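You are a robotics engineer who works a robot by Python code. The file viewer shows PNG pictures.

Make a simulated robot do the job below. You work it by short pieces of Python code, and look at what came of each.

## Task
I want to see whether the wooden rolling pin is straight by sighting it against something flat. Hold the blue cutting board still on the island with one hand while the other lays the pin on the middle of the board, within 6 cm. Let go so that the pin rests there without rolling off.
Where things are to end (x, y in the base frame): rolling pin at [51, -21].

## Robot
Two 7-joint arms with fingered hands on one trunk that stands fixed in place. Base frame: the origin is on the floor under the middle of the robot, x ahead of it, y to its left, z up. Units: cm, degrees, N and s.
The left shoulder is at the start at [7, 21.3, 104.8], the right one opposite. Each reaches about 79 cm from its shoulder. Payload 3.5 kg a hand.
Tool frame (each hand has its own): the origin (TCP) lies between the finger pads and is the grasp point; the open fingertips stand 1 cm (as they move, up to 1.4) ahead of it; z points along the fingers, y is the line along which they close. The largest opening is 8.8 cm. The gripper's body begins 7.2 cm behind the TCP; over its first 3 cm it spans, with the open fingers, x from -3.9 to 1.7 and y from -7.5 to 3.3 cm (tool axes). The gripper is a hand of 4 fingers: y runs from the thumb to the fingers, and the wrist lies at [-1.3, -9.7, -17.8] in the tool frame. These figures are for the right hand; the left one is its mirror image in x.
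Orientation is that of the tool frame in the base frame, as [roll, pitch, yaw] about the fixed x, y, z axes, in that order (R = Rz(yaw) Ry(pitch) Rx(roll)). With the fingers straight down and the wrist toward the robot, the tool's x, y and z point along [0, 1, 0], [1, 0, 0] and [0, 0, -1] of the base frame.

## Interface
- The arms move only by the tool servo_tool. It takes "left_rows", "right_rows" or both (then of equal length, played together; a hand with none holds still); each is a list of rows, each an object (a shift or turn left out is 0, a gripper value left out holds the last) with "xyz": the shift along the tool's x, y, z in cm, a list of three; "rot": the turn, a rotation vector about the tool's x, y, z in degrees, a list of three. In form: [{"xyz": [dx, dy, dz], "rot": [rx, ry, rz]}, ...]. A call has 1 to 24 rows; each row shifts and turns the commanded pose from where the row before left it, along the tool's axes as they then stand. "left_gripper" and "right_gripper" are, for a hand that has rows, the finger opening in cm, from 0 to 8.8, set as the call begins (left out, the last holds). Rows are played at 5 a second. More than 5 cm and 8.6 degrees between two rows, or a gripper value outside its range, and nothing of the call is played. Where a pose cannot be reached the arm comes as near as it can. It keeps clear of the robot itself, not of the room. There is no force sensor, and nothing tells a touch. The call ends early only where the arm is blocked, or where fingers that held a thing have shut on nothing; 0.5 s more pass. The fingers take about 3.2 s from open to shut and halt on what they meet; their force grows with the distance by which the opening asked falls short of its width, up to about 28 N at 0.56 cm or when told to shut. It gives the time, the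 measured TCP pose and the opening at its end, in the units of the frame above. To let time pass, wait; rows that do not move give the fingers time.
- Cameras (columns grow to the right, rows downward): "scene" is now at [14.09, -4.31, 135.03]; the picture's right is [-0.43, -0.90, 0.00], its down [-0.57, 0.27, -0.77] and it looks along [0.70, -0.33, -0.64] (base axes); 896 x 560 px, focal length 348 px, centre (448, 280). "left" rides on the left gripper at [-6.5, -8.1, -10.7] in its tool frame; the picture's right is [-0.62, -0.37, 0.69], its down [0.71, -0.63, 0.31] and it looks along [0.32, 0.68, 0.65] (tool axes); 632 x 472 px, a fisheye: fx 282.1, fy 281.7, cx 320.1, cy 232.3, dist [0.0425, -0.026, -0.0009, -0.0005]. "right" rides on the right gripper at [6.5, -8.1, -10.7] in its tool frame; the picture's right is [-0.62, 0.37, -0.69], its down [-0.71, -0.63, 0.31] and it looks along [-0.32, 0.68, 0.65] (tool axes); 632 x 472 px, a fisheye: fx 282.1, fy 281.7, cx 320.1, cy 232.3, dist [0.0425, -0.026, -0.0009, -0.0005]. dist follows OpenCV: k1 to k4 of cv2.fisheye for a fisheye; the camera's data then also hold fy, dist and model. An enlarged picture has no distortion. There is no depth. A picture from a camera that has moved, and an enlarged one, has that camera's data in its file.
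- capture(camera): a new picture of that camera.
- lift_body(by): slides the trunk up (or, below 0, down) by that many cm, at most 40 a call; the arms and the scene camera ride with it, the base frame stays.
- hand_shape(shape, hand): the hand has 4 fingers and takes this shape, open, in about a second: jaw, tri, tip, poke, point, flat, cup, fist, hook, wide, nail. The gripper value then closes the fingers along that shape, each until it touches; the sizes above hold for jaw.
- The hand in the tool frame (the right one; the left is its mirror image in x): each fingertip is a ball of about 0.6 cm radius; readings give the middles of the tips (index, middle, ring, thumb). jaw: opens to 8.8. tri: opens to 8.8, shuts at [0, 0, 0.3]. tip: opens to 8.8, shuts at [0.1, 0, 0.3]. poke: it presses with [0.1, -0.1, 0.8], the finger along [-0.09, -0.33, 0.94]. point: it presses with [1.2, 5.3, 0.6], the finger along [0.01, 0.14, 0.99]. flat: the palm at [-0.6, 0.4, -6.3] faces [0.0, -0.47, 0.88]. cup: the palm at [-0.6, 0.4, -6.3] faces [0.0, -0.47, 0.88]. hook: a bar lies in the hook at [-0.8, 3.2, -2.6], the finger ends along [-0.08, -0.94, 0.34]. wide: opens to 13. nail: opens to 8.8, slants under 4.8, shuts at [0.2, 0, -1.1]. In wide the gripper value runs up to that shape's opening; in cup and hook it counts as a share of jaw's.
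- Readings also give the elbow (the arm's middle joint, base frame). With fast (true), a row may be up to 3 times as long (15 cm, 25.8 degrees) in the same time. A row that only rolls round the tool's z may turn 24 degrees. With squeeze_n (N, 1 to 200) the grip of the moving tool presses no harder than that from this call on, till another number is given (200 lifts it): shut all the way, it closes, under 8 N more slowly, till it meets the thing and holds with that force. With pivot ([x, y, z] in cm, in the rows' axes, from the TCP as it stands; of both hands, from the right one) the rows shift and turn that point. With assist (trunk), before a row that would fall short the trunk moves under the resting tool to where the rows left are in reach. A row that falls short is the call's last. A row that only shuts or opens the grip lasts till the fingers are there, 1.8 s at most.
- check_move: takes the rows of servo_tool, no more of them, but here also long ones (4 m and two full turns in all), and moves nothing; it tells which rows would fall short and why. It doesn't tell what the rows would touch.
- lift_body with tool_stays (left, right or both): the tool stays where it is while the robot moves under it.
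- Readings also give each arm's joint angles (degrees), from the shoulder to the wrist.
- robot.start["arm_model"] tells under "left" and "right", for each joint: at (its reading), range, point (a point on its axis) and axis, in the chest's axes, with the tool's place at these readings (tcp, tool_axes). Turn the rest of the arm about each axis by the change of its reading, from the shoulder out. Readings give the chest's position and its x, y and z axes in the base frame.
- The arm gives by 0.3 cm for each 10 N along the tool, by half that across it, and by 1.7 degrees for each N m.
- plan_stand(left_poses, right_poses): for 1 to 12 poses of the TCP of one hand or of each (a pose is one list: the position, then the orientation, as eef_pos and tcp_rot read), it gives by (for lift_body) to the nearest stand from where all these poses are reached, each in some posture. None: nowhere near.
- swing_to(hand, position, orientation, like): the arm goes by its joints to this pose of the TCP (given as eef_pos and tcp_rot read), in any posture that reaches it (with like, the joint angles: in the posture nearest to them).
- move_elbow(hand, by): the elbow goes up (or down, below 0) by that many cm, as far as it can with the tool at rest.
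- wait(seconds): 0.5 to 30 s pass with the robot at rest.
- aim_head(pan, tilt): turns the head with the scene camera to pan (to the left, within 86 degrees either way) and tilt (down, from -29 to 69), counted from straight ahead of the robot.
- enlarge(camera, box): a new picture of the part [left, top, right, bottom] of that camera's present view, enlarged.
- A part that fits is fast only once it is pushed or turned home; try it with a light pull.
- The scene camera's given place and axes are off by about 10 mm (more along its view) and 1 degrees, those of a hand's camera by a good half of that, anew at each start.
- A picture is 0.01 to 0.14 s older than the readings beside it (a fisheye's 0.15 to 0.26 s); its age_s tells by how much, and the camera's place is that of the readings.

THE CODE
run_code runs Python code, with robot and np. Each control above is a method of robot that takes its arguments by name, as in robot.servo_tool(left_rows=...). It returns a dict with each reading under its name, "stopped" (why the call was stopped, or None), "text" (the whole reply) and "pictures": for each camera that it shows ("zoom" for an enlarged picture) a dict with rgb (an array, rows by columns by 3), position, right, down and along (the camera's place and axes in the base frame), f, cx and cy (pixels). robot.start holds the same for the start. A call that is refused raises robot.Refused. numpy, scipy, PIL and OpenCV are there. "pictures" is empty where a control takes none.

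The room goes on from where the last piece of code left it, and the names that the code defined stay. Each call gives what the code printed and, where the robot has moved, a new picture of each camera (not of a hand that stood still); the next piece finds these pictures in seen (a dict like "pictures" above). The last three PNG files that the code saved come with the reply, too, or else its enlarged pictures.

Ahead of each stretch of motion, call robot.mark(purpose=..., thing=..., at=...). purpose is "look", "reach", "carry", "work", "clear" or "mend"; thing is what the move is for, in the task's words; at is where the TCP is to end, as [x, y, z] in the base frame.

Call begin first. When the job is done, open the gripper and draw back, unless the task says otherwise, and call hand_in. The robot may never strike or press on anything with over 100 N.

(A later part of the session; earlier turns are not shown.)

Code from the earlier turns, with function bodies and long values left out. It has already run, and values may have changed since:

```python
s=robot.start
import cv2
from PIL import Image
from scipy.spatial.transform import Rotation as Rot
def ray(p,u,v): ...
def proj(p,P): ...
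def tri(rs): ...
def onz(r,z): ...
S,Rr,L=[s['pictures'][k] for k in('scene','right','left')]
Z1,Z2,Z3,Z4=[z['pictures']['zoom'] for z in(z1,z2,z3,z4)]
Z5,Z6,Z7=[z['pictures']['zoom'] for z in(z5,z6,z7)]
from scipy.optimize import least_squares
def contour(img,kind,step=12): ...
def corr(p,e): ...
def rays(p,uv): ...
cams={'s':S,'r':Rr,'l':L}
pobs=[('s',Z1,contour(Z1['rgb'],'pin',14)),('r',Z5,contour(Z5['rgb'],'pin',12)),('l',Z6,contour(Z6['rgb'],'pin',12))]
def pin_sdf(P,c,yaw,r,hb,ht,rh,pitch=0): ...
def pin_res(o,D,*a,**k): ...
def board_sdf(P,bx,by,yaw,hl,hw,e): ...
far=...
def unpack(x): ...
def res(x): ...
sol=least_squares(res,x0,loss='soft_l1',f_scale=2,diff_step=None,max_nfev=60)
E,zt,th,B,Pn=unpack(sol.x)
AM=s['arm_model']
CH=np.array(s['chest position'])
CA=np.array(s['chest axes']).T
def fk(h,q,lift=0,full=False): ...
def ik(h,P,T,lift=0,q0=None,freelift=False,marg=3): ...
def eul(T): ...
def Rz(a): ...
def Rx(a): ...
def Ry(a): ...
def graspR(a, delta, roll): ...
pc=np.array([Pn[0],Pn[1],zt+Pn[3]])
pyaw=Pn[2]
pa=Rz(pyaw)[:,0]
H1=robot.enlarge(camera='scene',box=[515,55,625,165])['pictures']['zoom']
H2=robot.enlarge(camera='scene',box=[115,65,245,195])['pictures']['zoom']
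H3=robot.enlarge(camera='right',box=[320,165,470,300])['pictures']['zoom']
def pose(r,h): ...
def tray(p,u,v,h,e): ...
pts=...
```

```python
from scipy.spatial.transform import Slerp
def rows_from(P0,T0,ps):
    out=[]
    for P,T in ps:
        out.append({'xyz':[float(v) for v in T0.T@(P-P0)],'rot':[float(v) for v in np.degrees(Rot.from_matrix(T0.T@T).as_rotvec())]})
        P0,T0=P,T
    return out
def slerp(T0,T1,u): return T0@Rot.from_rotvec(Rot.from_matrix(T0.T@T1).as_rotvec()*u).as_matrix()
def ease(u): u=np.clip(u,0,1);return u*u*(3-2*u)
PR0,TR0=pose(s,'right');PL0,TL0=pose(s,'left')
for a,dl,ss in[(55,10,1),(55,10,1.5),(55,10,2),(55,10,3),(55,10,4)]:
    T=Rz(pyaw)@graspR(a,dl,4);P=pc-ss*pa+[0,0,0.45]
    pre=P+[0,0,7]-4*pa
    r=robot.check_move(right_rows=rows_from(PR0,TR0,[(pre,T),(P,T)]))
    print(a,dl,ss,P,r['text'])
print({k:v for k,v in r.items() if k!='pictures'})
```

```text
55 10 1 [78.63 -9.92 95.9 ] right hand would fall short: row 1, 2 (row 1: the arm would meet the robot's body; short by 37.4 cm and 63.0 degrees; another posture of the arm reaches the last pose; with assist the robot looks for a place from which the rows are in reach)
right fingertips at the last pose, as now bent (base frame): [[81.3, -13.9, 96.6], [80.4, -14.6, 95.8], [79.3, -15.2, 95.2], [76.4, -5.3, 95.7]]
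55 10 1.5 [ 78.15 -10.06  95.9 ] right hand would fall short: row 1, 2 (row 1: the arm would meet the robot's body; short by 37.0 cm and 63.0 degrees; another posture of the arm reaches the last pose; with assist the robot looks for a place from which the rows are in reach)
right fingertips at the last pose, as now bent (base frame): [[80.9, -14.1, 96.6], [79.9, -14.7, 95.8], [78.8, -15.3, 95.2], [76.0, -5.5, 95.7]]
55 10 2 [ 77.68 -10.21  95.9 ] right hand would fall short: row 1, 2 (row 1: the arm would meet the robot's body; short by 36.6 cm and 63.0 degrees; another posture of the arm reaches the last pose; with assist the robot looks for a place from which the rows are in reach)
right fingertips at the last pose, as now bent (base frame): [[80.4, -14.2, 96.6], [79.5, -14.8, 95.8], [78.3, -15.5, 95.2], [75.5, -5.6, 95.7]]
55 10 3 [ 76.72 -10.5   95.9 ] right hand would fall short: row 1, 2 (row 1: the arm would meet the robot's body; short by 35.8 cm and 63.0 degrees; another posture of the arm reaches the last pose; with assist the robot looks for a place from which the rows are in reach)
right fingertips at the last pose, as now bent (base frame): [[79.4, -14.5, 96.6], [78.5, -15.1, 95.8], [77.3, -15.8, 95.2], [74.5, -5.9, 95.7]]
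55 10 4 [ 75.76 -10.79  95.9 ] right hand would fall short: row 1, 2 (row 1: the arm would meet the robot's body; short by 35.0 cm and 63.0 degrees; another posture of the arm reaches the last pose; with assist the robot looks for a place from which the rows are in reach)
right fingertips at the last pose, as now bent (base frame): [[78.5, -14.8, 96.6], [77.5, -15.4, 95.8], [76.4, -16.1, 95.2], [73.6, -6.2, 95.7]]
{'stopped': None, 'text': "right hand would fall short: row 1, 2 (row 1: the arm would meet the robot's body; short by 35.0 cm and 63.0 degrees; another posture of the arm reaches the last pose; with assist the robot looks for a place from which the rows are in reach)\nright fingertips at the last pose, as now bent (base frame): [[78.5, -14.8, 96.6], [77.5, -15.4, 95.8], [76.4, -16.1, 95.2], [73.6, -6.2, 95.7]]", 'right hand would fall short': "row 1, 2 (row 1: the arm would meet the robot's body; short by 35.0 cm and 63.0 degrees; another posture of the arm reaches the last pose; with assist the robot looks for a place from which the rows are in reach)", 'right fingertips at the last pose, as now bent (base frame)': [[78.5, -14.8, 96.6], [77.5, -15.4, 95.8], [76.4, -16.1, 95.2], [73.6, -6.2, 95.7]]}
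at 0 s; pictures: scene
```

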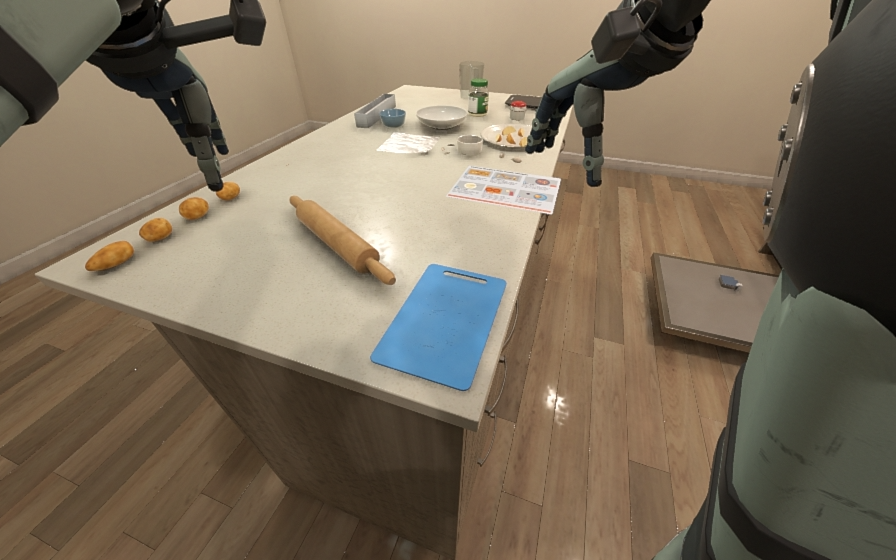

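```python
rng=np.random.default_rng(0)
def sols(h,P,T,lift=0,n=14):
    rg=np.array(AM[h]['range']);out=[]
    for i in range(n):
        q,e=ik(h,P,T,lift,q0=rng.uniform(rg[:,0],rg[:,1]))
        if e<0.1: out.append((fk(h,q,lift,True)[2][3],q))
    out.sort(key=lambda t:t[0][2])
    for el,q in out: print('   ',el.round(0),q.round(0))
G=graspR(55,10,4);ss=2
Tg=Rz(pyaw)@G;Pg=pc-ss*pa+[0,0,0.45]
print('grasp');sols('right',Pg,Tg)
bc=np.array([50.9,-21.2,zt+th+Pn[3]])
for yw in(70,100):
    print('place',yw);sols('right',bc-ss*Rz(yw)[:,0]+[0,0,.45],Rz(yw)@G)
```

```text
grasp
    [ 36. -16. 103.] [ 81.  -7. 142.  30. -11.  74. -92.]
    [ 36. -15. 103.] [  82.  -10.  144.   27.  -19.   72. -100.]
    [ 36. -15. 103.] [  82.  -10.  144.   27.  -19.   72. -100.]
    [ 36. -17. 103.] [ 82.  -5. 139.  32.  -0.  74. -81.]
    [ 35. -12. 105.] [ 97. -20. -18.   7.  30. -50.  68.]
    [ 35. -12. 105.] [ 97. -20. -18.   7.  30. -50.  68.]
    [ 35. -12. 105.] [ 97. -20. -18.   7.  30. -50.  68.]
    [ 35. -12. 105.] [ 97. -20. -18.   7.  30. -50.  68.]
    [ 36. -17. 106.] [ 88.  -5. 133.  25.  23.  70. -57.]
    [ 35. -13. 109.] [ 96. -11. 126.   5.  30.  57. -50.]
place 70
    [ 20. -48. 102.] [ 67.  68. 144. 120.  74.  11. -25.]
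    [ 18. -49. 105.] [ 84.  73. 121. 121.  65.   8. -23.]
    [ 18. -49. 106.] [ 93.  74. 110. 121.  62.   7. -22.]
    [ 17. -49. 109.] [-63. 105. -98. 121.  54.   5. -20.]
    [ 16. -49. 110.] [123.  75.  74. 122.  52.   5. -20.]
    [ 15. -48. 115.] [151.  69.  39. 122.  39.   3. -17.]
    [ 28. -16. 125.] [137. -16. -58. 119. -81.  13.  15.]
    [ 15. -38. 128.] [167.  35.  -6. 123.  -6.  -0.  -4.]
    [ 16. -37. 128.] [167.  32.  -8. 123.  -9.  -0.  -3.]
place 100
    [ 23. -46. 103.] [ 74.  62. 137.  94.  75. -15. -64.]
    [ 22. -47. 105.] [ 83.  65. 122.  96.  67. -20. -61.]
    [ 20. -48. 109.] [110.  69.  85.  99.  50. -26. -54.]
    [ 18. -47. 116.] [ -37.  118. -144.  101.   24.  -32.  -42.]
    [ 18. -47. 116.] [ -37.  118. -144.  101.   24.  -32.  -42.]
    [ 29. -27. 124.] [137.   7. -42.  93. -81. -12.   3.]
    [ 21. -39. 125.] [153.  35.  -7. 101. -29. -31. -18.]
at 0 s; pictures: none, as the robot has not moved
```

```python
def leftR(az,pitch=0):
    # tool y toward azimuth az, z down; pitch>0 makes the flat fingers steeper
    return Rz(az)@Ry(pitch)@np.array([[0,1,0],[1,0,0],[0,0,-1.]])
for az in(-50,-70):
    print('left hold',az)
    T=leftR(az);P=np.array([41.7,-16.9,93.9])-T@[0.9,8.8,-2]
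    print(P);sols('left',P,T,n=10)
def bez(ps,u):
    ps=[np.array(p,float) for p in ps]
    while len(ps)>1: ps=[a*(1-u)+b*u for a,b in zip(ps,ps[1:])]
    return ps[0]
pre=Pg+[0,0,7]-3*pa
PLw=np.array([39,10,106.]);TLw=leftR(-50)
N=20
rp=[(bez([PR0,[60,-34,118],[72,-18,110],pre],i/N),slerp(TR0,Tg,i/N)) for i in range(1,N+1)]
lp=[(bez([PL0,[50,12,114],PLw],i/N),slerp(TL0,TLw,i/N)) for i in range(1,N+1)]
rp+=[((pre+Pg)/2,Tg),(Pg,Tg)];lp+=[lp[-1]]*2
r=robot.check_move(right_rows=rows_from(PR0,TR0,rp),left_rows=rows_from(PL0,TL0,lp));print(r['text'])
```

```text
left hold -50
[ 35.35 -10.74  91.9 ]
    [ 31.  22. 123.] [128.   6.  80. 120.  52.   5. -20.]
    [ 18.  13. 131.] [162. -12.  46. 122.   2.  -0.  -5.]
    [ 15.  11. 131.] [167. -16.  42. 122.  -6.  -0.  -3.]
    [ 15.  11. 131.] [167. -16.  42. 122.  -6.  -0.  -3.]
    [ 15.  11. 131.] [167. -16.  42. 122.  -6.  -0.  -3.]
left hold -70
[37.84 -8.94 91.9 ]
    [ 36.  26. 111.] [100.  15. 103. 113.  69.   3. -59.]
    [ 34.  27. 114.] [109.  17.  93. 114.  58.  -1. -56.]
    [ 33.  27. 117.] [116.  17.  85. 115.  49.  -3. -54.]
    [ 26.  22. 127.] [144.   6.  51. 117.  10.  -9. -41.]
    [ 25.  21. 128.] [147.   3.  47. 117.   4.  -9. -39.]
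right hand would fall short: row 11 (row 11: the arm would meet the robot's body; short by 1.0 cm and 2.0 degrees; another posture of the arm reaches the last pose; with assist the robot looks for a place from which the rows are in reach)
left fingertips at the last pose, as now bent (base frame): [[41.7, 6.1, 105.9], [42.8, 6.9, 105.8], [43.9, 7.8, 106.1], [35.7, 14.0, 105.9]]
right fingertips at the last pose, as now bent (base frame): [[80.4, -14.2, 96.6], [79.5, -14.9, 95.7], [78.3, -15.5, 95.2], [75.5, -5.6, 95.7]]
at 0 s; pictures: scene
```

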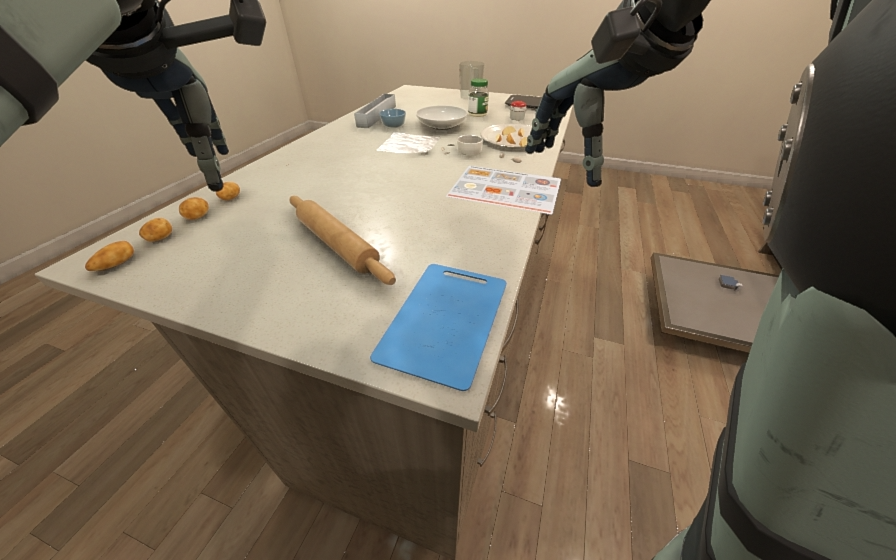

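```python
def short(r): return r['text'].split('\nleft fingertips')[0].split('\nright fingertips')[0][:330]
def mk(c1,c2,pre,Pg,Tg,N=20):
    rp=[(bez([PR0,c1,c2,pre],i/N),slerp(TR0,Tg,i/N)) for i in range(1,N+1)]
    lp=[(bez([PL0,[50,12,114],PLw],i/N),slerp(TL0,TLw,i/N)) for i in range(1,N+1)]
    rp+=[((pre+Pg)/2,Tg),(Pg,Tg)];lp+=[lp[-1]]*2
    return rp,lp
for c1,c2 in[([60,-38,112],[70,-24,106]),([56,-36,110],[66,-24,104]),([62,-40,118],[72,-24,110])]:
    rp,lp=mk(c1,c2,pre,Pg,Tg)
    print(c1,c2,short(robot.check_move(right_rows=rows_from(PR0,TR0,rp),left_rows=rows_from(PL0,TL0,lp))))
for s_ in(0,.5,1,1.5):
    P=pc-s_*pa+[0,0,.45]
    rp,lp=mk([60,-38,112],[70,-24,106],pre,P,Tg)
    print(s_,short(robot.check_move(right_rows=rows_from(PR0,TR0,rp),left_rows=rows_from(PL0,TL0,lp))))
```

```text
[60, -38, 112] [70, -24, 106] right hand would fall short: row 12 (row 12: the arm would meet the robot's body; short by 1.1 cm and 2.0 degrees; another posture of the arm reaches the last pose; with assist the robot looks for a place from which the rows are in reach)
[56, -36, 110] [66, -24, 104] right hand would fall short: row 20 (row 20: the arm would meet the robot's body; short by 1.2 cm and 2.0 degrees; another posture of the arm reaches the last pose; with assist the robot looks for a place from which the rows are in reach)
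[62, -40, 118] [72, -24, 110] right hand would fall short: row 14 (row 14: the arm would meet the robot's body; short by 0.6 cm and 1.0 degrees; another posture of the arm reaches the last pose; with assist the robot looks for a place from which the rows are in reach)
0 right hand would fall short: row 12 (row 12: the arm would meet the robot's body; short by 1.1 cm and 2.0 degrees; no clear posture reaches the last pose from here; it does with the tool turned by [13.0, -27.0, 2.0] degrees about the base axes; with assist the robot looks for a place from which the rows are in reach)
0.5 right hand would fall short: row 12 (row 12: the arm would meet the robot's body; short by 1.1 cm and 2.0 degrees; no clear posture reaches the last pose from here; it does with the tool turned by [13.0, -27.0, 2.0] degrees about the base axes; with assist the robot looks for a place from which the rows are in reach)
1 right hand would fall short: row 12 (row 12: the arm would meet the robot's body; short by 1.1 cm and 2.0 degrees; another posture of the arm reaches the last pose; with assist the robot looks for a place from which the rows are in reach)
1.5 right hand would fall short: row 12 (row 12: the arm would meet the robot's body; short by 1.1 cm and 2.0 degrees; another posture of the arm reaches the last pose; with assist the robot looks for a place from which the rows are in reach)
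at 0 s; pictures: scene
```

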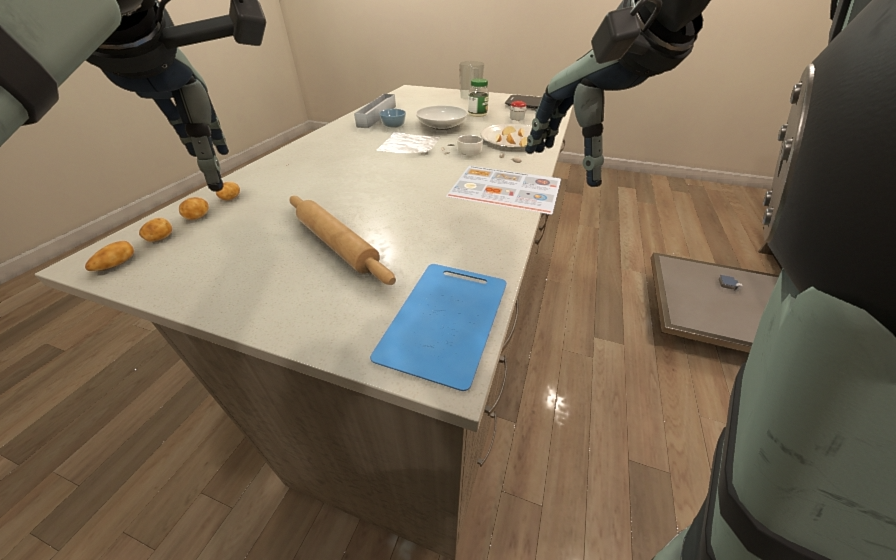

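```python
import itertools,time
t0=time.time()
for pre_,c1,c2 in itertools.product([Pg+[0,0,6]-3*pa,Pg+[0,0,6]-1*pa],[[54,-38,108],[58,-44,112]],[[66,-28,104],[72,-30,104]]):
    rp,lp=mk(c1,c2,pre_,Pg,Tg,N=21)
    print(pre_,c1,c2,short(robot.check_move(right_rows=rows_from(PR0,TR0,rp),left_rows=rows_from(PL0,TL0,lp)))[:130])
print(time.time()-t0)
```

```text
[ 74.8  -11.08 101.9 ] [54, -38, 108] [66, -28, 104] right hand would fall short: row 21 (row 21: the arm would meet the robot's body; short by 1.7 cm and 2.0 degrees; another posture
[ 74.8  -11.08 101.9 ] [54, -38, 108] [72, -30, 104] right hand would fall short: row 21 (row 21: the arm would meet the robot's body; short by 1.8 cm and 2.0 degrees; another posture
[ 74.8  -11.08 101.9 ] [58, -44, 112] [66, -28, 104] right hand would fall short: row 13 (row 13: the arm would meet the robot's body; short by 1.0 cm and 1.0 degrees; another posture
[ 74.8  -11.08 101.9 ] [58, -44, 112] [72, -30, 104] right hand would fall short: row 20 (row 20: the arm would meet the robot's body; short by 2.7 cm and 3.0 degrees; another posture
[ 76.72 -10.5  101.9 ] [54, -38, 108] [66, -28, 104] every row is in reach
[ 76.72 -10.5  101.9 ] [54, -38, 108] [72, -30, 104] every row is in reach
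[ 76.72 -10.5  101.9 ] [58, -44, 112] [66, -28, 104] right hand would fall short: row 14 (row 14: the arm would meet the robot's body; short by 2.4 cm and 3.0 degrees; another posture
[ 76.72 -10.5  101.9 ] [58, -44, 112] [72, -30, 104] right hand would fall short: row 20 (row 20: the arm would meet the robot's body; short by 2.8 cm and 3.0 degrees; another posture
1.7886126041412354
at 0 s; pictures: scene
```

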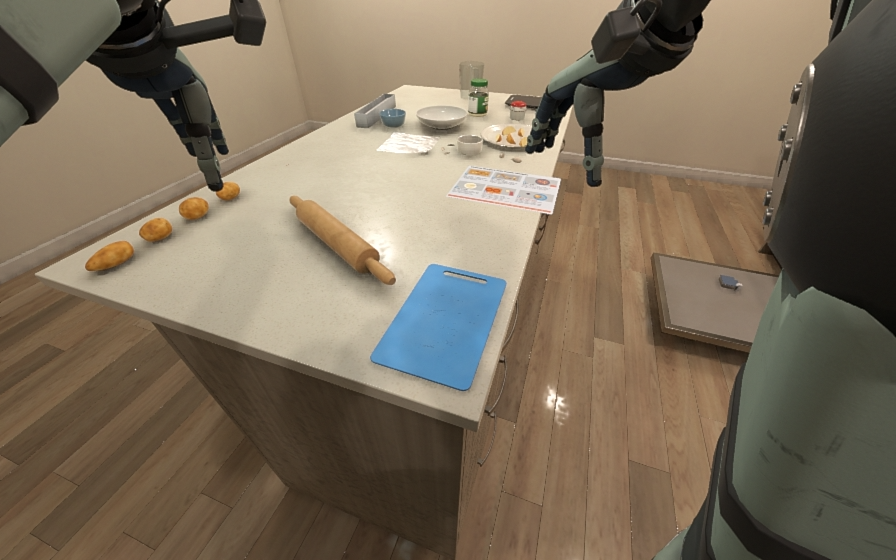

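```python
def trap(N,ramp=3,r_end=None):
    r_end=ramp if r_end is None else r_end
    v=np.array([min(1,(i+1)/(ramp+1),(N-i)/(r_end+1)) for i in range(N)]);return np.cumsum(v)/v.sum()
def lim(rows): return round(max(np.linalg.norm(r['xyz']) for r in rows),2),round(max(np.linalg.norm(r['rot']) for r in rows),2)
pre=Pg+[0,0,6]-1*pa
TLw=leftR(-55)
def app(us): return [(bez([PR0,[54,-38,108],[67,-28,104],pre],u),slerp(TR0,Tg,u)) for u in us]
def lapp(us): return [(bez([PL0,[50,12,114],PLw],u),slerp(TL0,TLw,u)) for u in us]
rp=app(trap(24,3));lp=lapp(list(trap(16,3))+[1]*8)
RR_=rows_from(PR0,TR0,rp);LR_=rows_from(PL0,TL0,lp)
print(lim(RR_),lim(LR_),short(robot.check_move(right_rows=RR_,left_rows=LR_)))
def hand_for(c,yw,ss=2): return np.array(c)-ss*Rz(yw)[:,0]+[0,0,.45],Rz(yw)@G
for s_ in(1,1.5,2):
    rp2=app(np.arange(1,13)/12)+[hand_for(pc,pyaw,s_),hand_for(pc+[0,0,3]-1*pa,pyaw,s_)]
    rp2+=[hand_for(bez([pc+[0,0,3]-pa,[68,-16,103],bc+[0,0,4]],u),pyaw+(98-pyaw)*u,s_) for u in np.arange(1,8)/7]+[hand_for(bc,98,s_)]
    print(s_,short(robot.check_move(right_rows=rows_from(PR0,TR0,rp2))))
T=leftR(-55);P=np.array([41.7,-16.9,93.9])-T@[0.9,8.8,-2]
print(short(robot.check_move(left_rows=rows_from(PL0,TL0,lapp([.33,.66,1])+[(P+[0,0,4],T),(P,T)]))))
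```

```text
(np.float64(2.74), np.float64(3.34)) (np.float64(1.98), np.float64(4.23)) every row is in reach
1 every row is in reach
1.5 every row is in reach
2 every row is in reach
every row is in reach
at 0 s; pictures: scene
```

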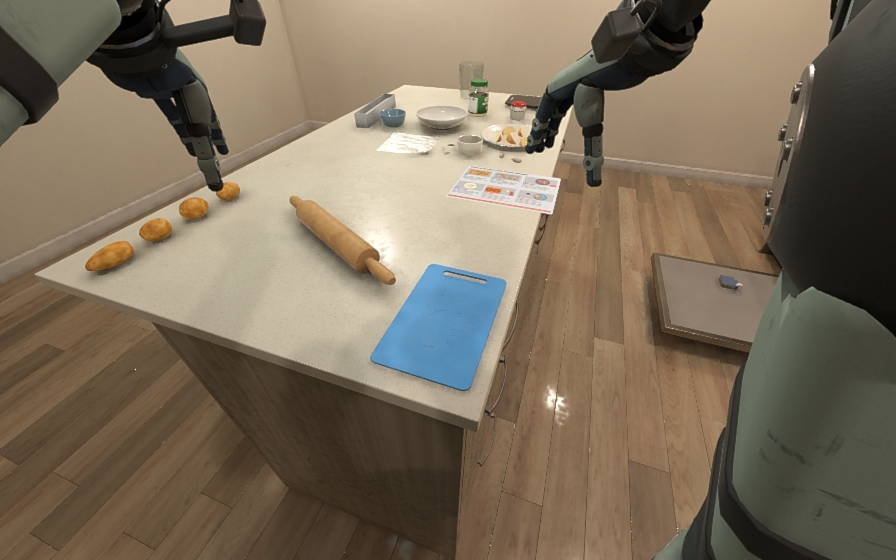

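```python
def show(r):
    print('stopped',r['stopped'],'t',r['time'],'chest',r.get('chest position'))
    for h in('left','right'):
        print(h,r[h+'_eef_pos'],r[h+'_tcp_rot'],r[h+'_gripper_width'],r[h+'_fingertips'],r[h+'_joint angles'],r[h+'_elbow'])
robot.mark(purpose='reach',thing='wooden rolling pin',at=[78.4,-10.0,95.9])
r=robot.servo_tool(right_rows=RR_,left_rows=LR_)
show(r);print(r['text'][:300])
cR=rp[-1];cL=lp[-1];print(cR[0],eul(cR[1]))
```

```text
stopped None t 5.9 chest [0.38, 0.1, 104.76]
left [39.11, 10.25, 106.1] [179.9, -0.2, 34.9] 8.74 [[-0.45, 4.91, 0.19], [0.96, 4.99, 0.32], [2.35, 4.96, 0.0], [-0.02, -5.04, 0.03]] [156.9, 46.2, 62.8, 121.4, 46.1, -33.0, -50.8] [16.88, 40.9, 124.58]
right [76.83, -10.37, 102.16] [175.0, -34.3, 29.9] 8.78 [[0.51, 4.85, 0.19], [-0.92, 4.97, 0.32], [-2.21, 4.94, -0.01], [-0.03, -5.02, 0.13]] [114.3, -21.8, -12.2, 27.8, 25.4, -46.0, 70.8] [33.51, -10.68, 113.48]
time: 5.9
left_eef_pos: [39.11, 10.25, 106.1]
left_tcp_rot: [179.9, -0.2, 34.9]
left_gripper_width: 8.74
left_shape: jaw
left_fingertips: [[-0.45, 4.91, 0.19], [0.96, 4.99, 0.32], [2.35, 4.96, 0.0], [-0.02, -5.04, 0.03]]
left_joint angles: [156.9, 46.2, 62.8, 121.4, 46.1, -33.0, -50.8]
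left_elbow: [
[ 76.72 -10.5  101.9 ] [175.23488429024403, -34.21201289649087, 29.56649922065311]
at 6 s; pictures: scene, right, left
```

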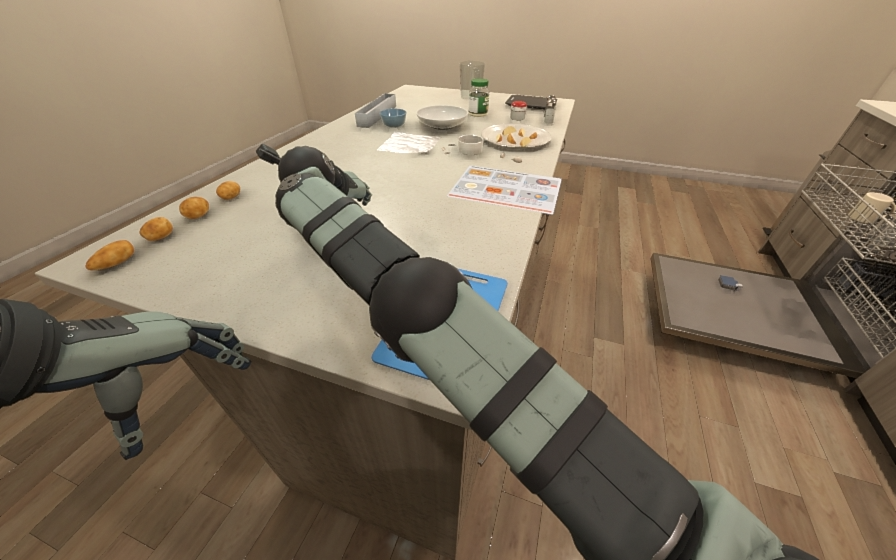

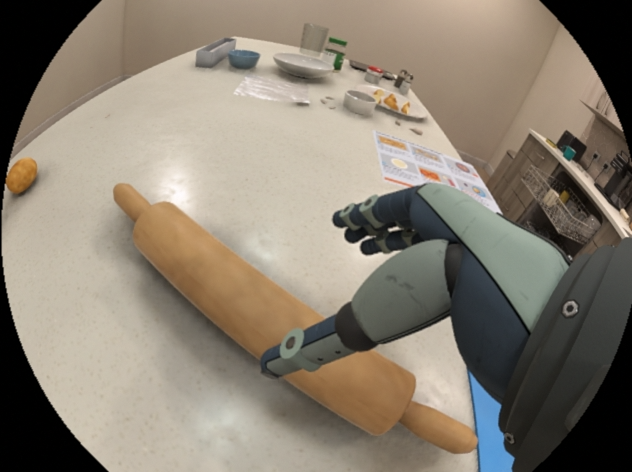

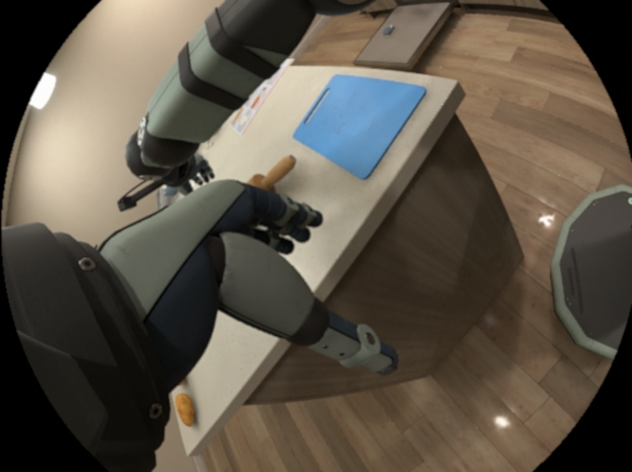

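```python
R2,L2=seen['right'],seen['left']
def Cm(p): return np.c_[p['right'],p['down'],p['along']]
def corrc(p,e):
    C=Cm(p);return corr(p,np.r_[C@e[:3],C@e[3:]])
def pin_contours(img,step=8,box=None):
    hsv=cv2.cvtColor(img,cv2.COLOR_RGB2HSV).astype(int)
    m=((hsv[...,1]>85)&(hsv[...,0]>8)&(hsv[...,0]<22)&(hsv[...,2]>50)).astype(np.uint8)
    if box is not None:
        k=np.zeros_like(m);k[box[1]:box[3],box[0]:box[2]]=1;m*=k
    m=cv2.morphologyEx(m,cv2.MORPH_OPEN,np.ones((3,3),np.uint8))
    cs,_=cv2.findContours(m,cv2.RETR_EXTERNAL,cv2.CHAIN_APPROX_NONE)
    return np.vstack([c[::step,0,:] for c in cs if cv2.contourArea(c)>400])+0.5
uv=pin_contours(R2['rgb'],8,[100,175,490,465])
uv=uv[~((uv[:,0]>252)&(uv[:,0]<385)&(uv[:,1]>305)&(uv[:,1]<388))]
def lray(p,u,v): return Cm(p).T@ray(p,u,v)[1]
def lrays(p,uv): return np.array([lray(p,*a) for a in uv])
BO=[('s',Z2,lrays(Z2,contour(Z2['rgb'],'blue',20)),.08),('r',Z7,lrays(Z7,contour(Z7['rgb'],'blue',20)),.08),('l',L,lrays(L,contour(L['rgb'],'blue',8)),.2),('l',L2,lrays(L2,contour(L2['rgb'],'blue',6)),.2)]
PO=[(c,p,lrays(p,u_)) for c,p,u_ in pobs]+[('r',R2,lrays(R2,uv))]
TO=[('s',Z1,lray(Z1,669,473)),('r',Z5,lray(Z5,205,568)),('l',Z6,lray(Z6,541.5,415.5))]
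def res2(x):
    E,zt,th,B,Pn=unpack(x);out=[]
    def W(c,p,D):
        q=corrc(p,E[c]);return q['position'],D@Cm(q).T
    for c,p,D,sg in BO:
        o,D=W(c,p,D)
        f=[board_sdf(o+D*((z-o[2])/D[:,2])[:,None],*B) for z in(zt,zt+th)]
        out+=list(np.minimum(*f)/sg)
    cc=np.array([Pn[0],Pn[1],zt+Pn[3]])
    for c,p,D in PO: out+=list(pin_res(*W(c,p,D),cc,*Pn[2:])/0.08)
    tp=cc-Pn[5]*Rz(Pn[2])[:,0]
    for c,p,d in TO:
        o,d=W(c,p,d);out+=list(np.cross(tp-o,d)/0.05)
    for i,ob in enumerate(far):
        P=np.array([x[33+2*i],x[34+2*i],zt])
        for c,d in ob:
            o,d=W(c,cams[c],Cm(cams[c]).T@d);out+=list(np.cross(P-o,d)/0.3)
    for c in E:
        k=1 if c=='s' else 0.55
        out+=list(E[c][:3]/(0.7*k))+list(E[c][3:]/(0.65*k))
    out.append((th-0.6)/0.3)
    return np.array(out)
x1=sol.x.copy();x1[:18]=0
sol2=least_squares(res2,x1,loss='soft_l1',f_scale=2,max_nfev=50)
print(unpack(sol2.x),sol2.cost,len(sol2.fun))
print(np.sqrt(np.diag(np.linalg.inv(sol2.jac.T@sol2.jac)))[18:33])
```

```text
({'s': array([-0.14,  0.69, -0.22, -0.96, -0.02, -0.51]), 'r': array([-0.44,  0.03, -0.01, -0.6 , -0.2 , -0.82]), 'l': array([ 0.16,  0.61, -0.03,  0.36, -0.48, -1.02])}, np.float64(91.12225503340007), np.float64(0.39189073836886457), array([ 51.  , -21.52, -44.83,  12.62,   7.9 ,   1.13]), array([80.57, -9.15, 17.23,  2.75, 13.03, 20.95,  1.25])) 102.72257209973915 648
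[0.28 0.07 0.05 0.11 0.12 0.04 0.02 0.08 0.08 0.05 0.1  0.01 0.03 0.04
 0.01]
at 6 s; pictures: none, as the robot has not moved
```

```python
E,zt,th,B,Pn=unpack(sol2.x)
pc=np.array([Pn[0],Pn[1],zt+Pn[3]]);pyaw=Pn[2];pa=Rz(pyaw)[:,0]
Hz=robot.enlarge(camera='right',box=[235,185,440,390])['pictures']['zoom']
P,T=pose(r,'right');im=Hz['rgb'].copy()
for e,col in((np.zeros(6),(255,0,0)),(E['r'],(0,255,0))):
    q=corrc(Hz,e)
    for t in r['right_fingertips']:
        W=P+T@t;u=proj(q,W);d=(W-q['position'])@q['along']
        cv2.circle(im,(int(u[0]),int(u[1])),int(q['f']*.6/d),col,1)
Image.fromarray(im).resize((948,948)).save('tips.png')
for s_ in(1.5,2,2.5,3):
    print(s_,short(robot.check_move(right_rows=rows_from(P,T,[hand_for(pc,pyaw,s_)])))[:150])
```

```text
1.5 right hand would fall short: row 1 (row 1: the arm is stretched; short by 1.1 cm and 0.0 degrees; no clear posture reaches the last pose from here; it
2 every row is in reach
2.5 every row is in reach
3 every row is in reach
at 6 s; pictures: scene, tips.png
```

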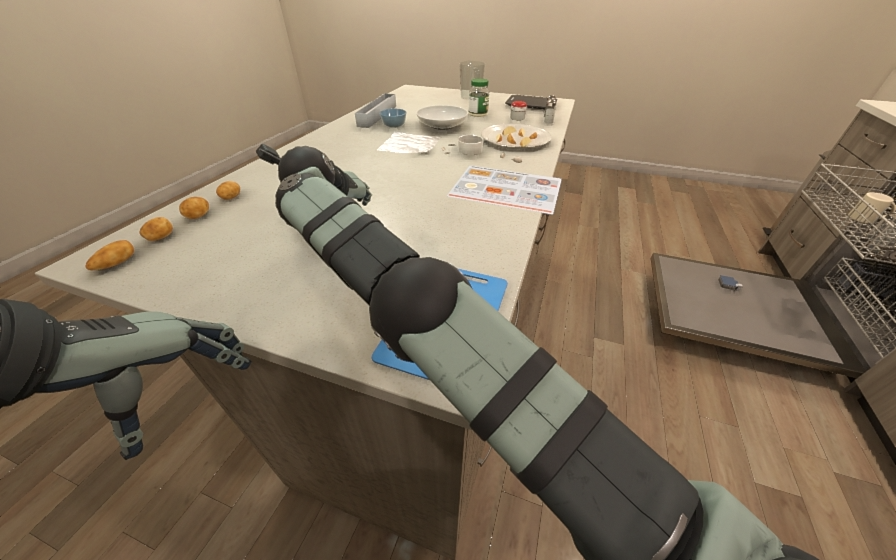

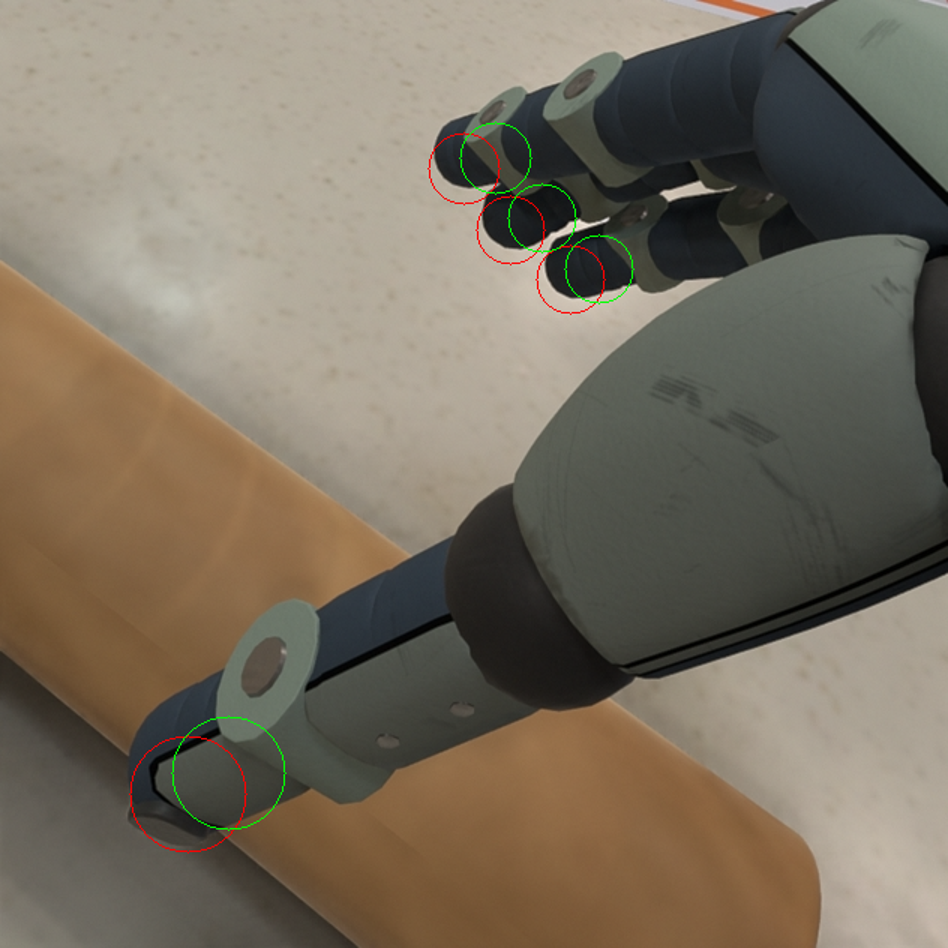

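```python
Hl=robot.enlarge(camera='left',box=[225,185,430,390])['pictures']['zoom']
P,T=pose(r,'left');im=Hl['rgb'].copy()
for e,col in((np.zeros(6),(255,0,0)),(E['l'],(0,255,0))):
    q=corrc(Hl,e)
    for t in r['left_fingertips']:
        W=P+T@t;u=proj(q,W);d=(W-q['position'])@q['along']
        cv2.circle(im,(int(u[0]),int(u[1])),int(q['f']*.6/d),col,1)
Image.fromarray(im).resize((948,948)).save('tipsl.png')
r1=r
```

```text
at 6 s; pictures: tipsl.png
```

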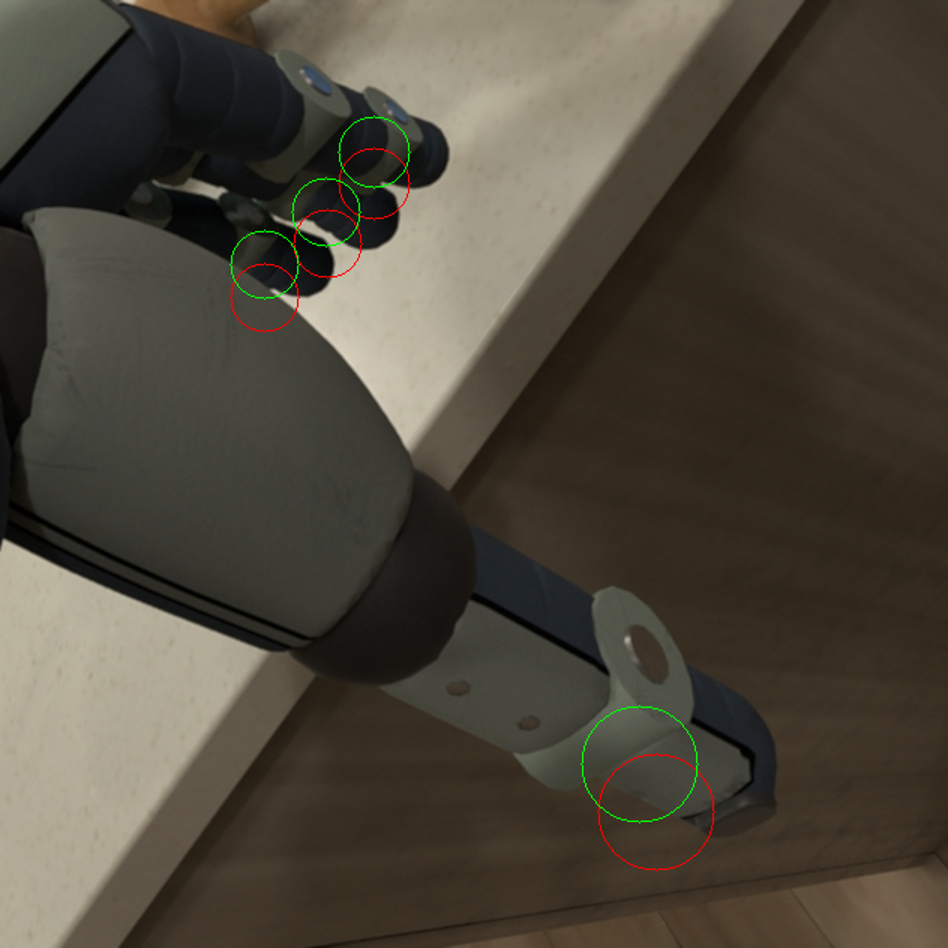

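```python
FO=[]
def addtips(c,p,rd,h,uvs,sc=1,sg=.08):
    P,T=pose(rd,h)
    for t,u in zip(rd[h+'_fingertips'],uvs):
        if u is not None: FO.append((c,p,lray(p,u[0]/sc,u[1]/sc),P+T@t,T,sg))
addtips('r',Hz,r1,'right',[(469,153),(516,215),(579,265),(185,780)],1.5)
addtips('l',Hl,r1,'left',[(414,154),(366,217),(301,264),(720,770)],1.5)
addtips('s',H1,s,'right',[(244,482),(295,476),(343,453),None],1,.15)
addtips('s',H2,s,'left',[(634,365),None,(503,372),(602,513)],1,.15)
# small per-picture errors of the readings
views=[Rr,L,R2,L2]
_corrc=corrc
def res3(x):
    global corrc
    dv=x[-13:-1].reshape(4,3)
    def cc_(p,e):
        q=_corrc(p,e)
        for v,d in zip(views,dv):
            if np.linalg.norm(v['position']-p['position'])<.3: q['position']=q['position']+d
        return q
    corrc=cc_;out=list(res2(x));corrc=_corrc
    E=unpack(x)[0]
    for c,p,d,W,T,sg in FO:
        q=corrc(p,E[c]);out+=list(np.cross(W+T[:,2]*x[-1]-q['position'],Cm(q)@d)/sg)
    return np.r_[out,dv.ravel()/.12,x[-1]/.2]
sol3=least_squares(res3,np.r_[sol2.x,np.zeros(13)],loss='soft_l1',f_scale=2,max_nfev=30)
print(unpack(sol3.x),sol3.x[-13:],sol3.cost,len(sol3.fun))
print(np.sqrt(np.diag(np.linalg.inv(sol3.jac.T@sol3.jac)))[18:33])
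```

```text
({'s': array([-0.27,  0.59, -0.27, -1.01,  0.08, -0.15]), 'r': array([-0.13,  0.08,  0.03, -0.63, -0.39, -0.3 ]), 'l': array([-0.4 ,  0.68, -0.06,  0.52, -0.25, -0.61])}, np.float64(91.27695017490154), np.float64(0.3972233578595394), array([ 50.94, -21.4 , -45.23,  12.56,   7.88,   1.12]), array([80.63, -9.25, 16.86,  2.75, 13.08, 20.99,  1.25])) [-0.11  0.12 -0.21  0.03 -0.26 -0.03  0.08  0.04  0.2  -0.19  0.16 -0.03
  0.2 ] 106.49713471737533 703
[0.22 0.06 0.1  0.09 0.16 0.05 0.03 0.08 0.14 0.09 0.14 0.01 0.04 0.06
 0.01]
at 6 s; pictures: none, as the robot has not moved
```

```python
E,zt,th,B,Pn=unpack(sol3.x)
pc=np.array([Pn[0],Pn[1],zt+Pn[3]]);pyaw=Pn[2];pa=Rz(pyaw)[:,0]
P0,T0=pose(r,'right');Pg,Tg=hand_for(pc-[0,0,.05],pyaw,2.2)
rp=[(bez([P0,[Pg[0],Pg[1],99],Pg],u),slerp(T0,Tg,u)) for u in trap(7,1,3)]
rows=rows_from(P0,T0,rp);c=short(robot.check_move(right_rows=rows));print(c,Pg,eul(Tg))
if c.startswith('every'):
    robot.mark(purpose='reach',thing='wooden rolling pin',at=[float(v) for v in Pg])
    r=robot.servo_tool(right_rows=rows);show(r)
```

```text
every row is in reach [78.53 -9.88 94.43] [175.23488429024405, -34.21201289649085, 29.566474411580348]
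stopped None t 8.1 chest [0.33, 0.22, 104.86]
left [38.89, 10.2, 106.01] [179.9, -0.2, 34.9] 8.74 [[-0.45, 4.91, 0.19], [0.96, 4.99, 0.32], [2.35, 4.96, 0.0], [-0.02, -5.04, 0.03]] [156.8, 46.3, 62.8, 121.9, 46.0, -32.6, -50.6] [17.28, 40.75, 124.89]
right [78.79, -9.77, 94.3] [174.9, -34.2, 29.5] 8.78 [[0.51, 4.85, 0.19], [-0.92, 4.97, 0.32], [-2.21, 4.94, -0.01], [-0.03, -5.02, 0.13]] [99.2, -21.1, -28.4, 15.6, 13.8, -48.9, 87.1] [35.25, -11.68, 106.59]
at 8 s; pictures: scene, right
```

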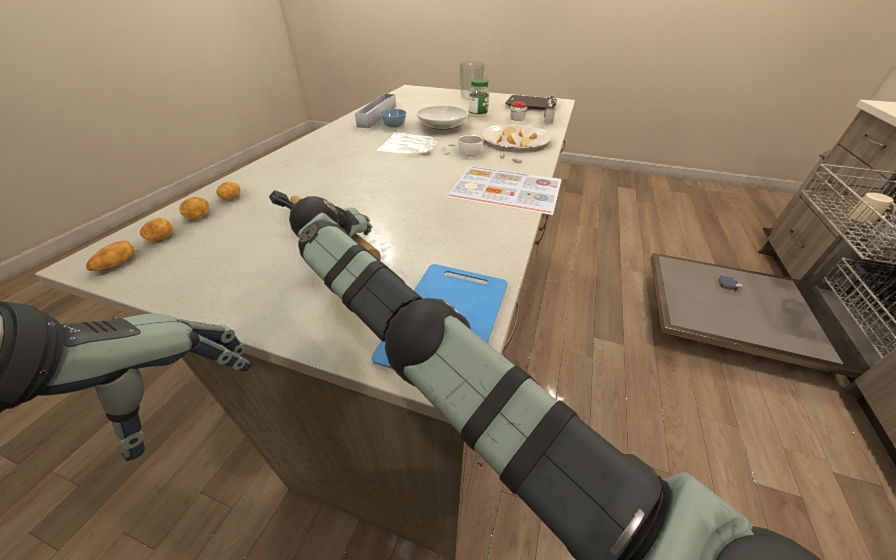

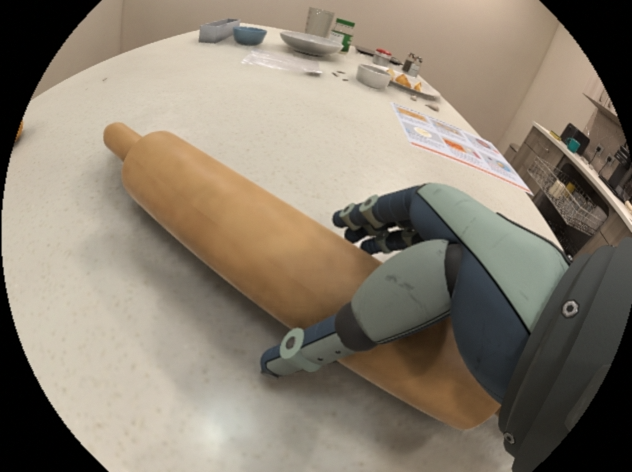

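```python
HANDPOLY=np.array([[252,355],[283,322],[330,305],[352,280],[375,262],[355,258],[326,228],[328,205],[420,175],[470,185],[632,230],[632,472],[490,472],[492,408],[465,385],[447,345],[444,327],[375,355],[305,380],[262,385]],np.int32)
def fit_pin(p,c0,yaw0,pitch0=0,e=None,tol=1.0,save=None):
    q=corrc(p,E['r'] if e is None else e)
    uv=pin_contours(p['rgb'],5)
    uv=np.array([u for u in uv if cv2.pointPolygonTest(HANDPOLY,(float(u[0]),float(u[1])),False)<0])
    D=rays(q,uv);o=q['position']
    f=lambda x,D:pin_res(o,D,x[:3],x[3],*Pn[3:],pitch=x[4])
    x=np.r_[c0,yaw0,pitch0]
    for t in(tol,.3):
        k=abs(f(x,D))<t
        so=least_squares(f,x,args=(D[k],),loss='soft_l1',f_scale=.08);x=so.x
    if save:
        im=p['rgb'].copy()
        for u,v in uv[k]: cv2.circle(im,(int(u),int(v)),1,(255,0,0),-1)
        Image.fromarray(im).save(save)
    return x,int(k.sum()),float(np.std(so.fun))
x,n,sd=fit_pin(seen['right'],pc,pyaw);print(x,n,sd)
P,T=pose(r,'right')
print([Rz(x[3]).T@(P+T@t-x[:3]) for t in [[0,0,0]]+r['right_fingertips']+[[-3.6,1.5,-6.1]]])
```

```text
[80.58 -9.36 94.03 16.45 -0.3 ] 120 0.03855034118565546
[array([-1.84,  0.11,  0.27]), array([-0.46, -4.55,  0.76]), array([-1.52, -4.93, -0.14]), array([-2.75, -5.15, -0.6 ]), array([-2.67,  5.04, -0.22]), array([-7.92, -2.28,  3.38])]
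at 8 s; pictures: none, as the robot has not moved
```

```python
Z0={'xyz':[0,0,0],'rot':[0,0,0]}
r=robot.servo_tool(right_rows=[Z0],right_gripper=0);show(r)
```

```text
stopped None t 10.6 chest [0.32, 0.22, 104.86]
left [38.89, 10.19, 106.01] [179.9, -0.2, 34.9] 8.74 [[-0.45, 4.91, 0.19], [0.96, 4.99, 0.32], [2.35, 4.96, 0.0], [-0.02, -5.04, 0.03]] [156.8, 46.3, 62.8, 121.8, 46.0, -32.6, -50.6] [17.28, 40.75, 124.89]
right [78.79, -9.72, 94.27] [175.0, -34.2, 29.5] 4.28 [[0.45, 3.1, 0.34], [-1.07, 2.87, 0.35], [-2.33, 2.46, -0.11], [0.09, -3.15, 0.31]] [99.2, -21.0, -28.3, 15.6, 13.8, -48.8, 87.0] [35.25, -11.68, 106.59]
at 11 s; pictures: scene, right
```

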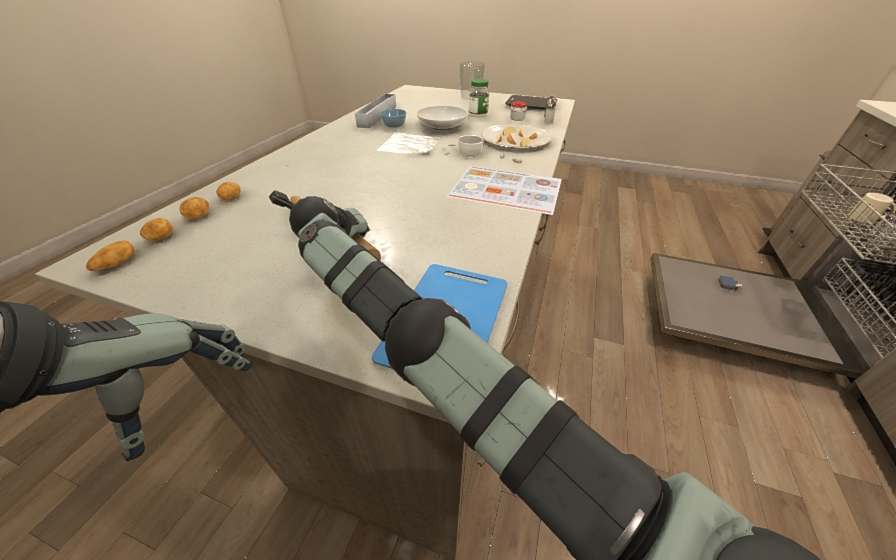

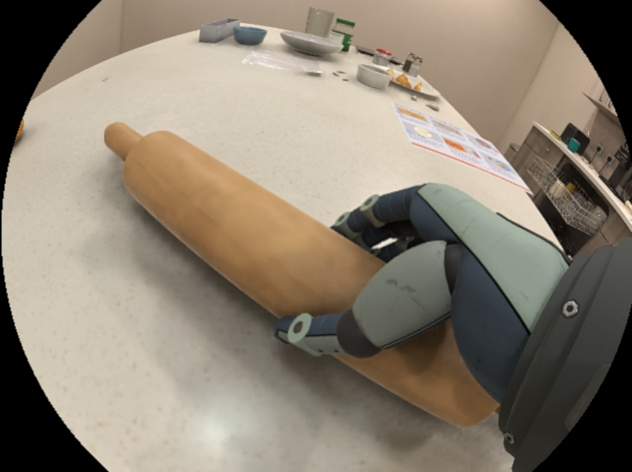

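```python
HANDPOLY=np.array([[270,315],[300,307],[338,306],[352,280],[375,262],[355,258],[326,232],[328,205],[420,175],[470,185],[632,230],[632,472],[490,472],[492,408],[465,385],[447,345],[444,327],[378,362],[335,364],[300,362],[270,340]],np.int32)
x,n,sd=fit_pin(seen['right'],pc,pyaw);print(x,n,sd)
P0,T0=pose(r,'right');xg=x.copy();Pgr,Tgr=P0.copy(),T0.copy()
print([Rz(x[3]).T@(P0+T0@t-x[:3]) for t in [[0,0,0]]+r['right_fingertips']])
def axis(x): return Rz(x[3])@Ry(-x[4])[:,0]
def inhand(r,x):
    P,T=pose(r,'right');return T.T@(x[:3]-P),T.T@axis(x)
print(inhand(r,x))
P1=P0+[-2,-.8,3.5]
rp=[(bez([P0,P0+[0,0,2.2],P1],u),T0) for u in trap(6,2,1)]
robot.mark(purpose='carry',thing='wooden rolling pin',at=[51.2,-23.2,94.7])
r=robot.servo_tool(right_rows=rows_from(P0,T0,rp));show(r)
p=robot.capture(camera='right')['pictures']['right']
x,n,sd=fit_pin(p,xg[:3]+P1-P0,xg[3]);print(x,n,sd,inhand(r,x))
```

```text
[80.64 -9.46 93.89 16.72 -0.11] 120 0.03604906403541733
[array([-1.85,  0.29,  0.38]), array([-0.76, -2.66,  0.57]), array([-2.02, -2.71, -0.31]), array([-3.37, -2.56, -0.67]), array([-2.15,  3.41, -0.06])]
(array([1.23, 0.58, 1.34]), array([0.81, 0.17, 0.57]))
stopped None t 12.4 chest [0.42, 0.14, 104.73]
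left [38.94, 10.18, 106.03] [179.9, -0.2, 34.9] 8.74 [[-0.45, 4.91, 0.19], [0.96, 4.99, 0.32], [2.35, 4.96, 0.0], [-0.02, -5.04, 0.03]] [157.0, 46.2, 62.9, 121.7, 46.1, -32.9, -50.5] [16.72, 40.88, 124.28]
right [76.55, -10.57, 97.88] [175.4, -34.2, 29.1] 4.19 [[0.45, 3.1, 0.34], [-1.07, 2.87, 0.35], [-2.33, 2.46, -0.11], [-0.11, -3.28, 0.31]] [112.7, -20.2, 1.6, 31.4, 38.8, -34.9, 59.9] [33.48, -11.0, 112.82]
[ 78.4  -10.25  96.89  17.5   -9.45] 111 0.034019481507502405 (array([0.91, 0.47, 1.86]), array([0.71, 0.14, 0.69]))
at 12 s; pictures: scene, right
```

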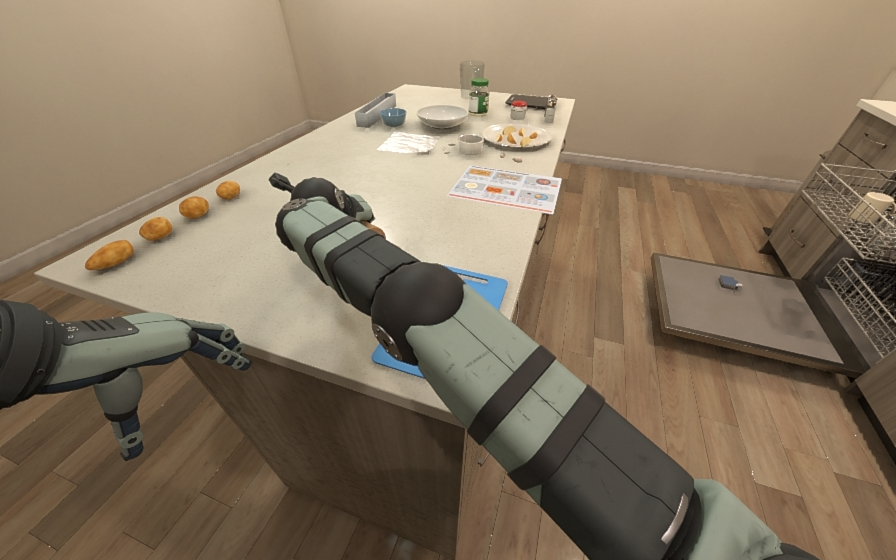

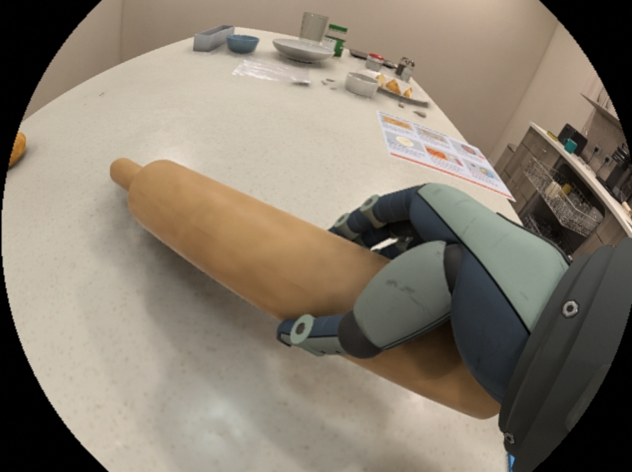

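```python
x1_,n,sd=fit_pin(seen['right'],x[:3],x[3],x[4]);print(x1_,n,sd,inhand(r,x1_))
c=robot.capture(camera='right');p=c['pictures']['right'];print(c['text'][:200])
x,n,sd=fit_pin(p,x[:3],x[3],x[4]);print(x,n,sd,inhand(r,x))
P0,T0=pose(r,'right');F=Rz(x[3])@Ry(-x[4])
print([F.T@(P0+T0@t-x[:3]) for t in [[0,0,0]]+r['right_fingertips']+[[-3.6,1.5,-6.1]]])
zz=robot.enlarge(camera='left',box=[130,110,310,230])
zz=robot.enlarge(camera='right',box=[260,200,520,440])
```

```text
[ 78.43 -10.24  96.88  17.5   -9.44] 110 0.03680344576087944 (array([0.93, 0.48, 1.89]), array([0.71, 0.14, 0.69]))
taken
[ 78.43 -10.24  96.88  17.47  -9.48] 109 0.032565270398424016 (array([0.93, 0.47, 1.88]), array([0.71, 0.14, 0.69]))
[array([-2.03,  0.25,  0.67]), array([-1.03, -2.72,  1.02]), array([-2.13, -2.75, -0.06]), array([-3.4 , -2.57, -0.63]), array([-2.37,  3.47,  0.07]), array([-8.59, -2.04,  2.72])]
at 12 s; pictures: 089_zoom.png, 090_zoom.png
```

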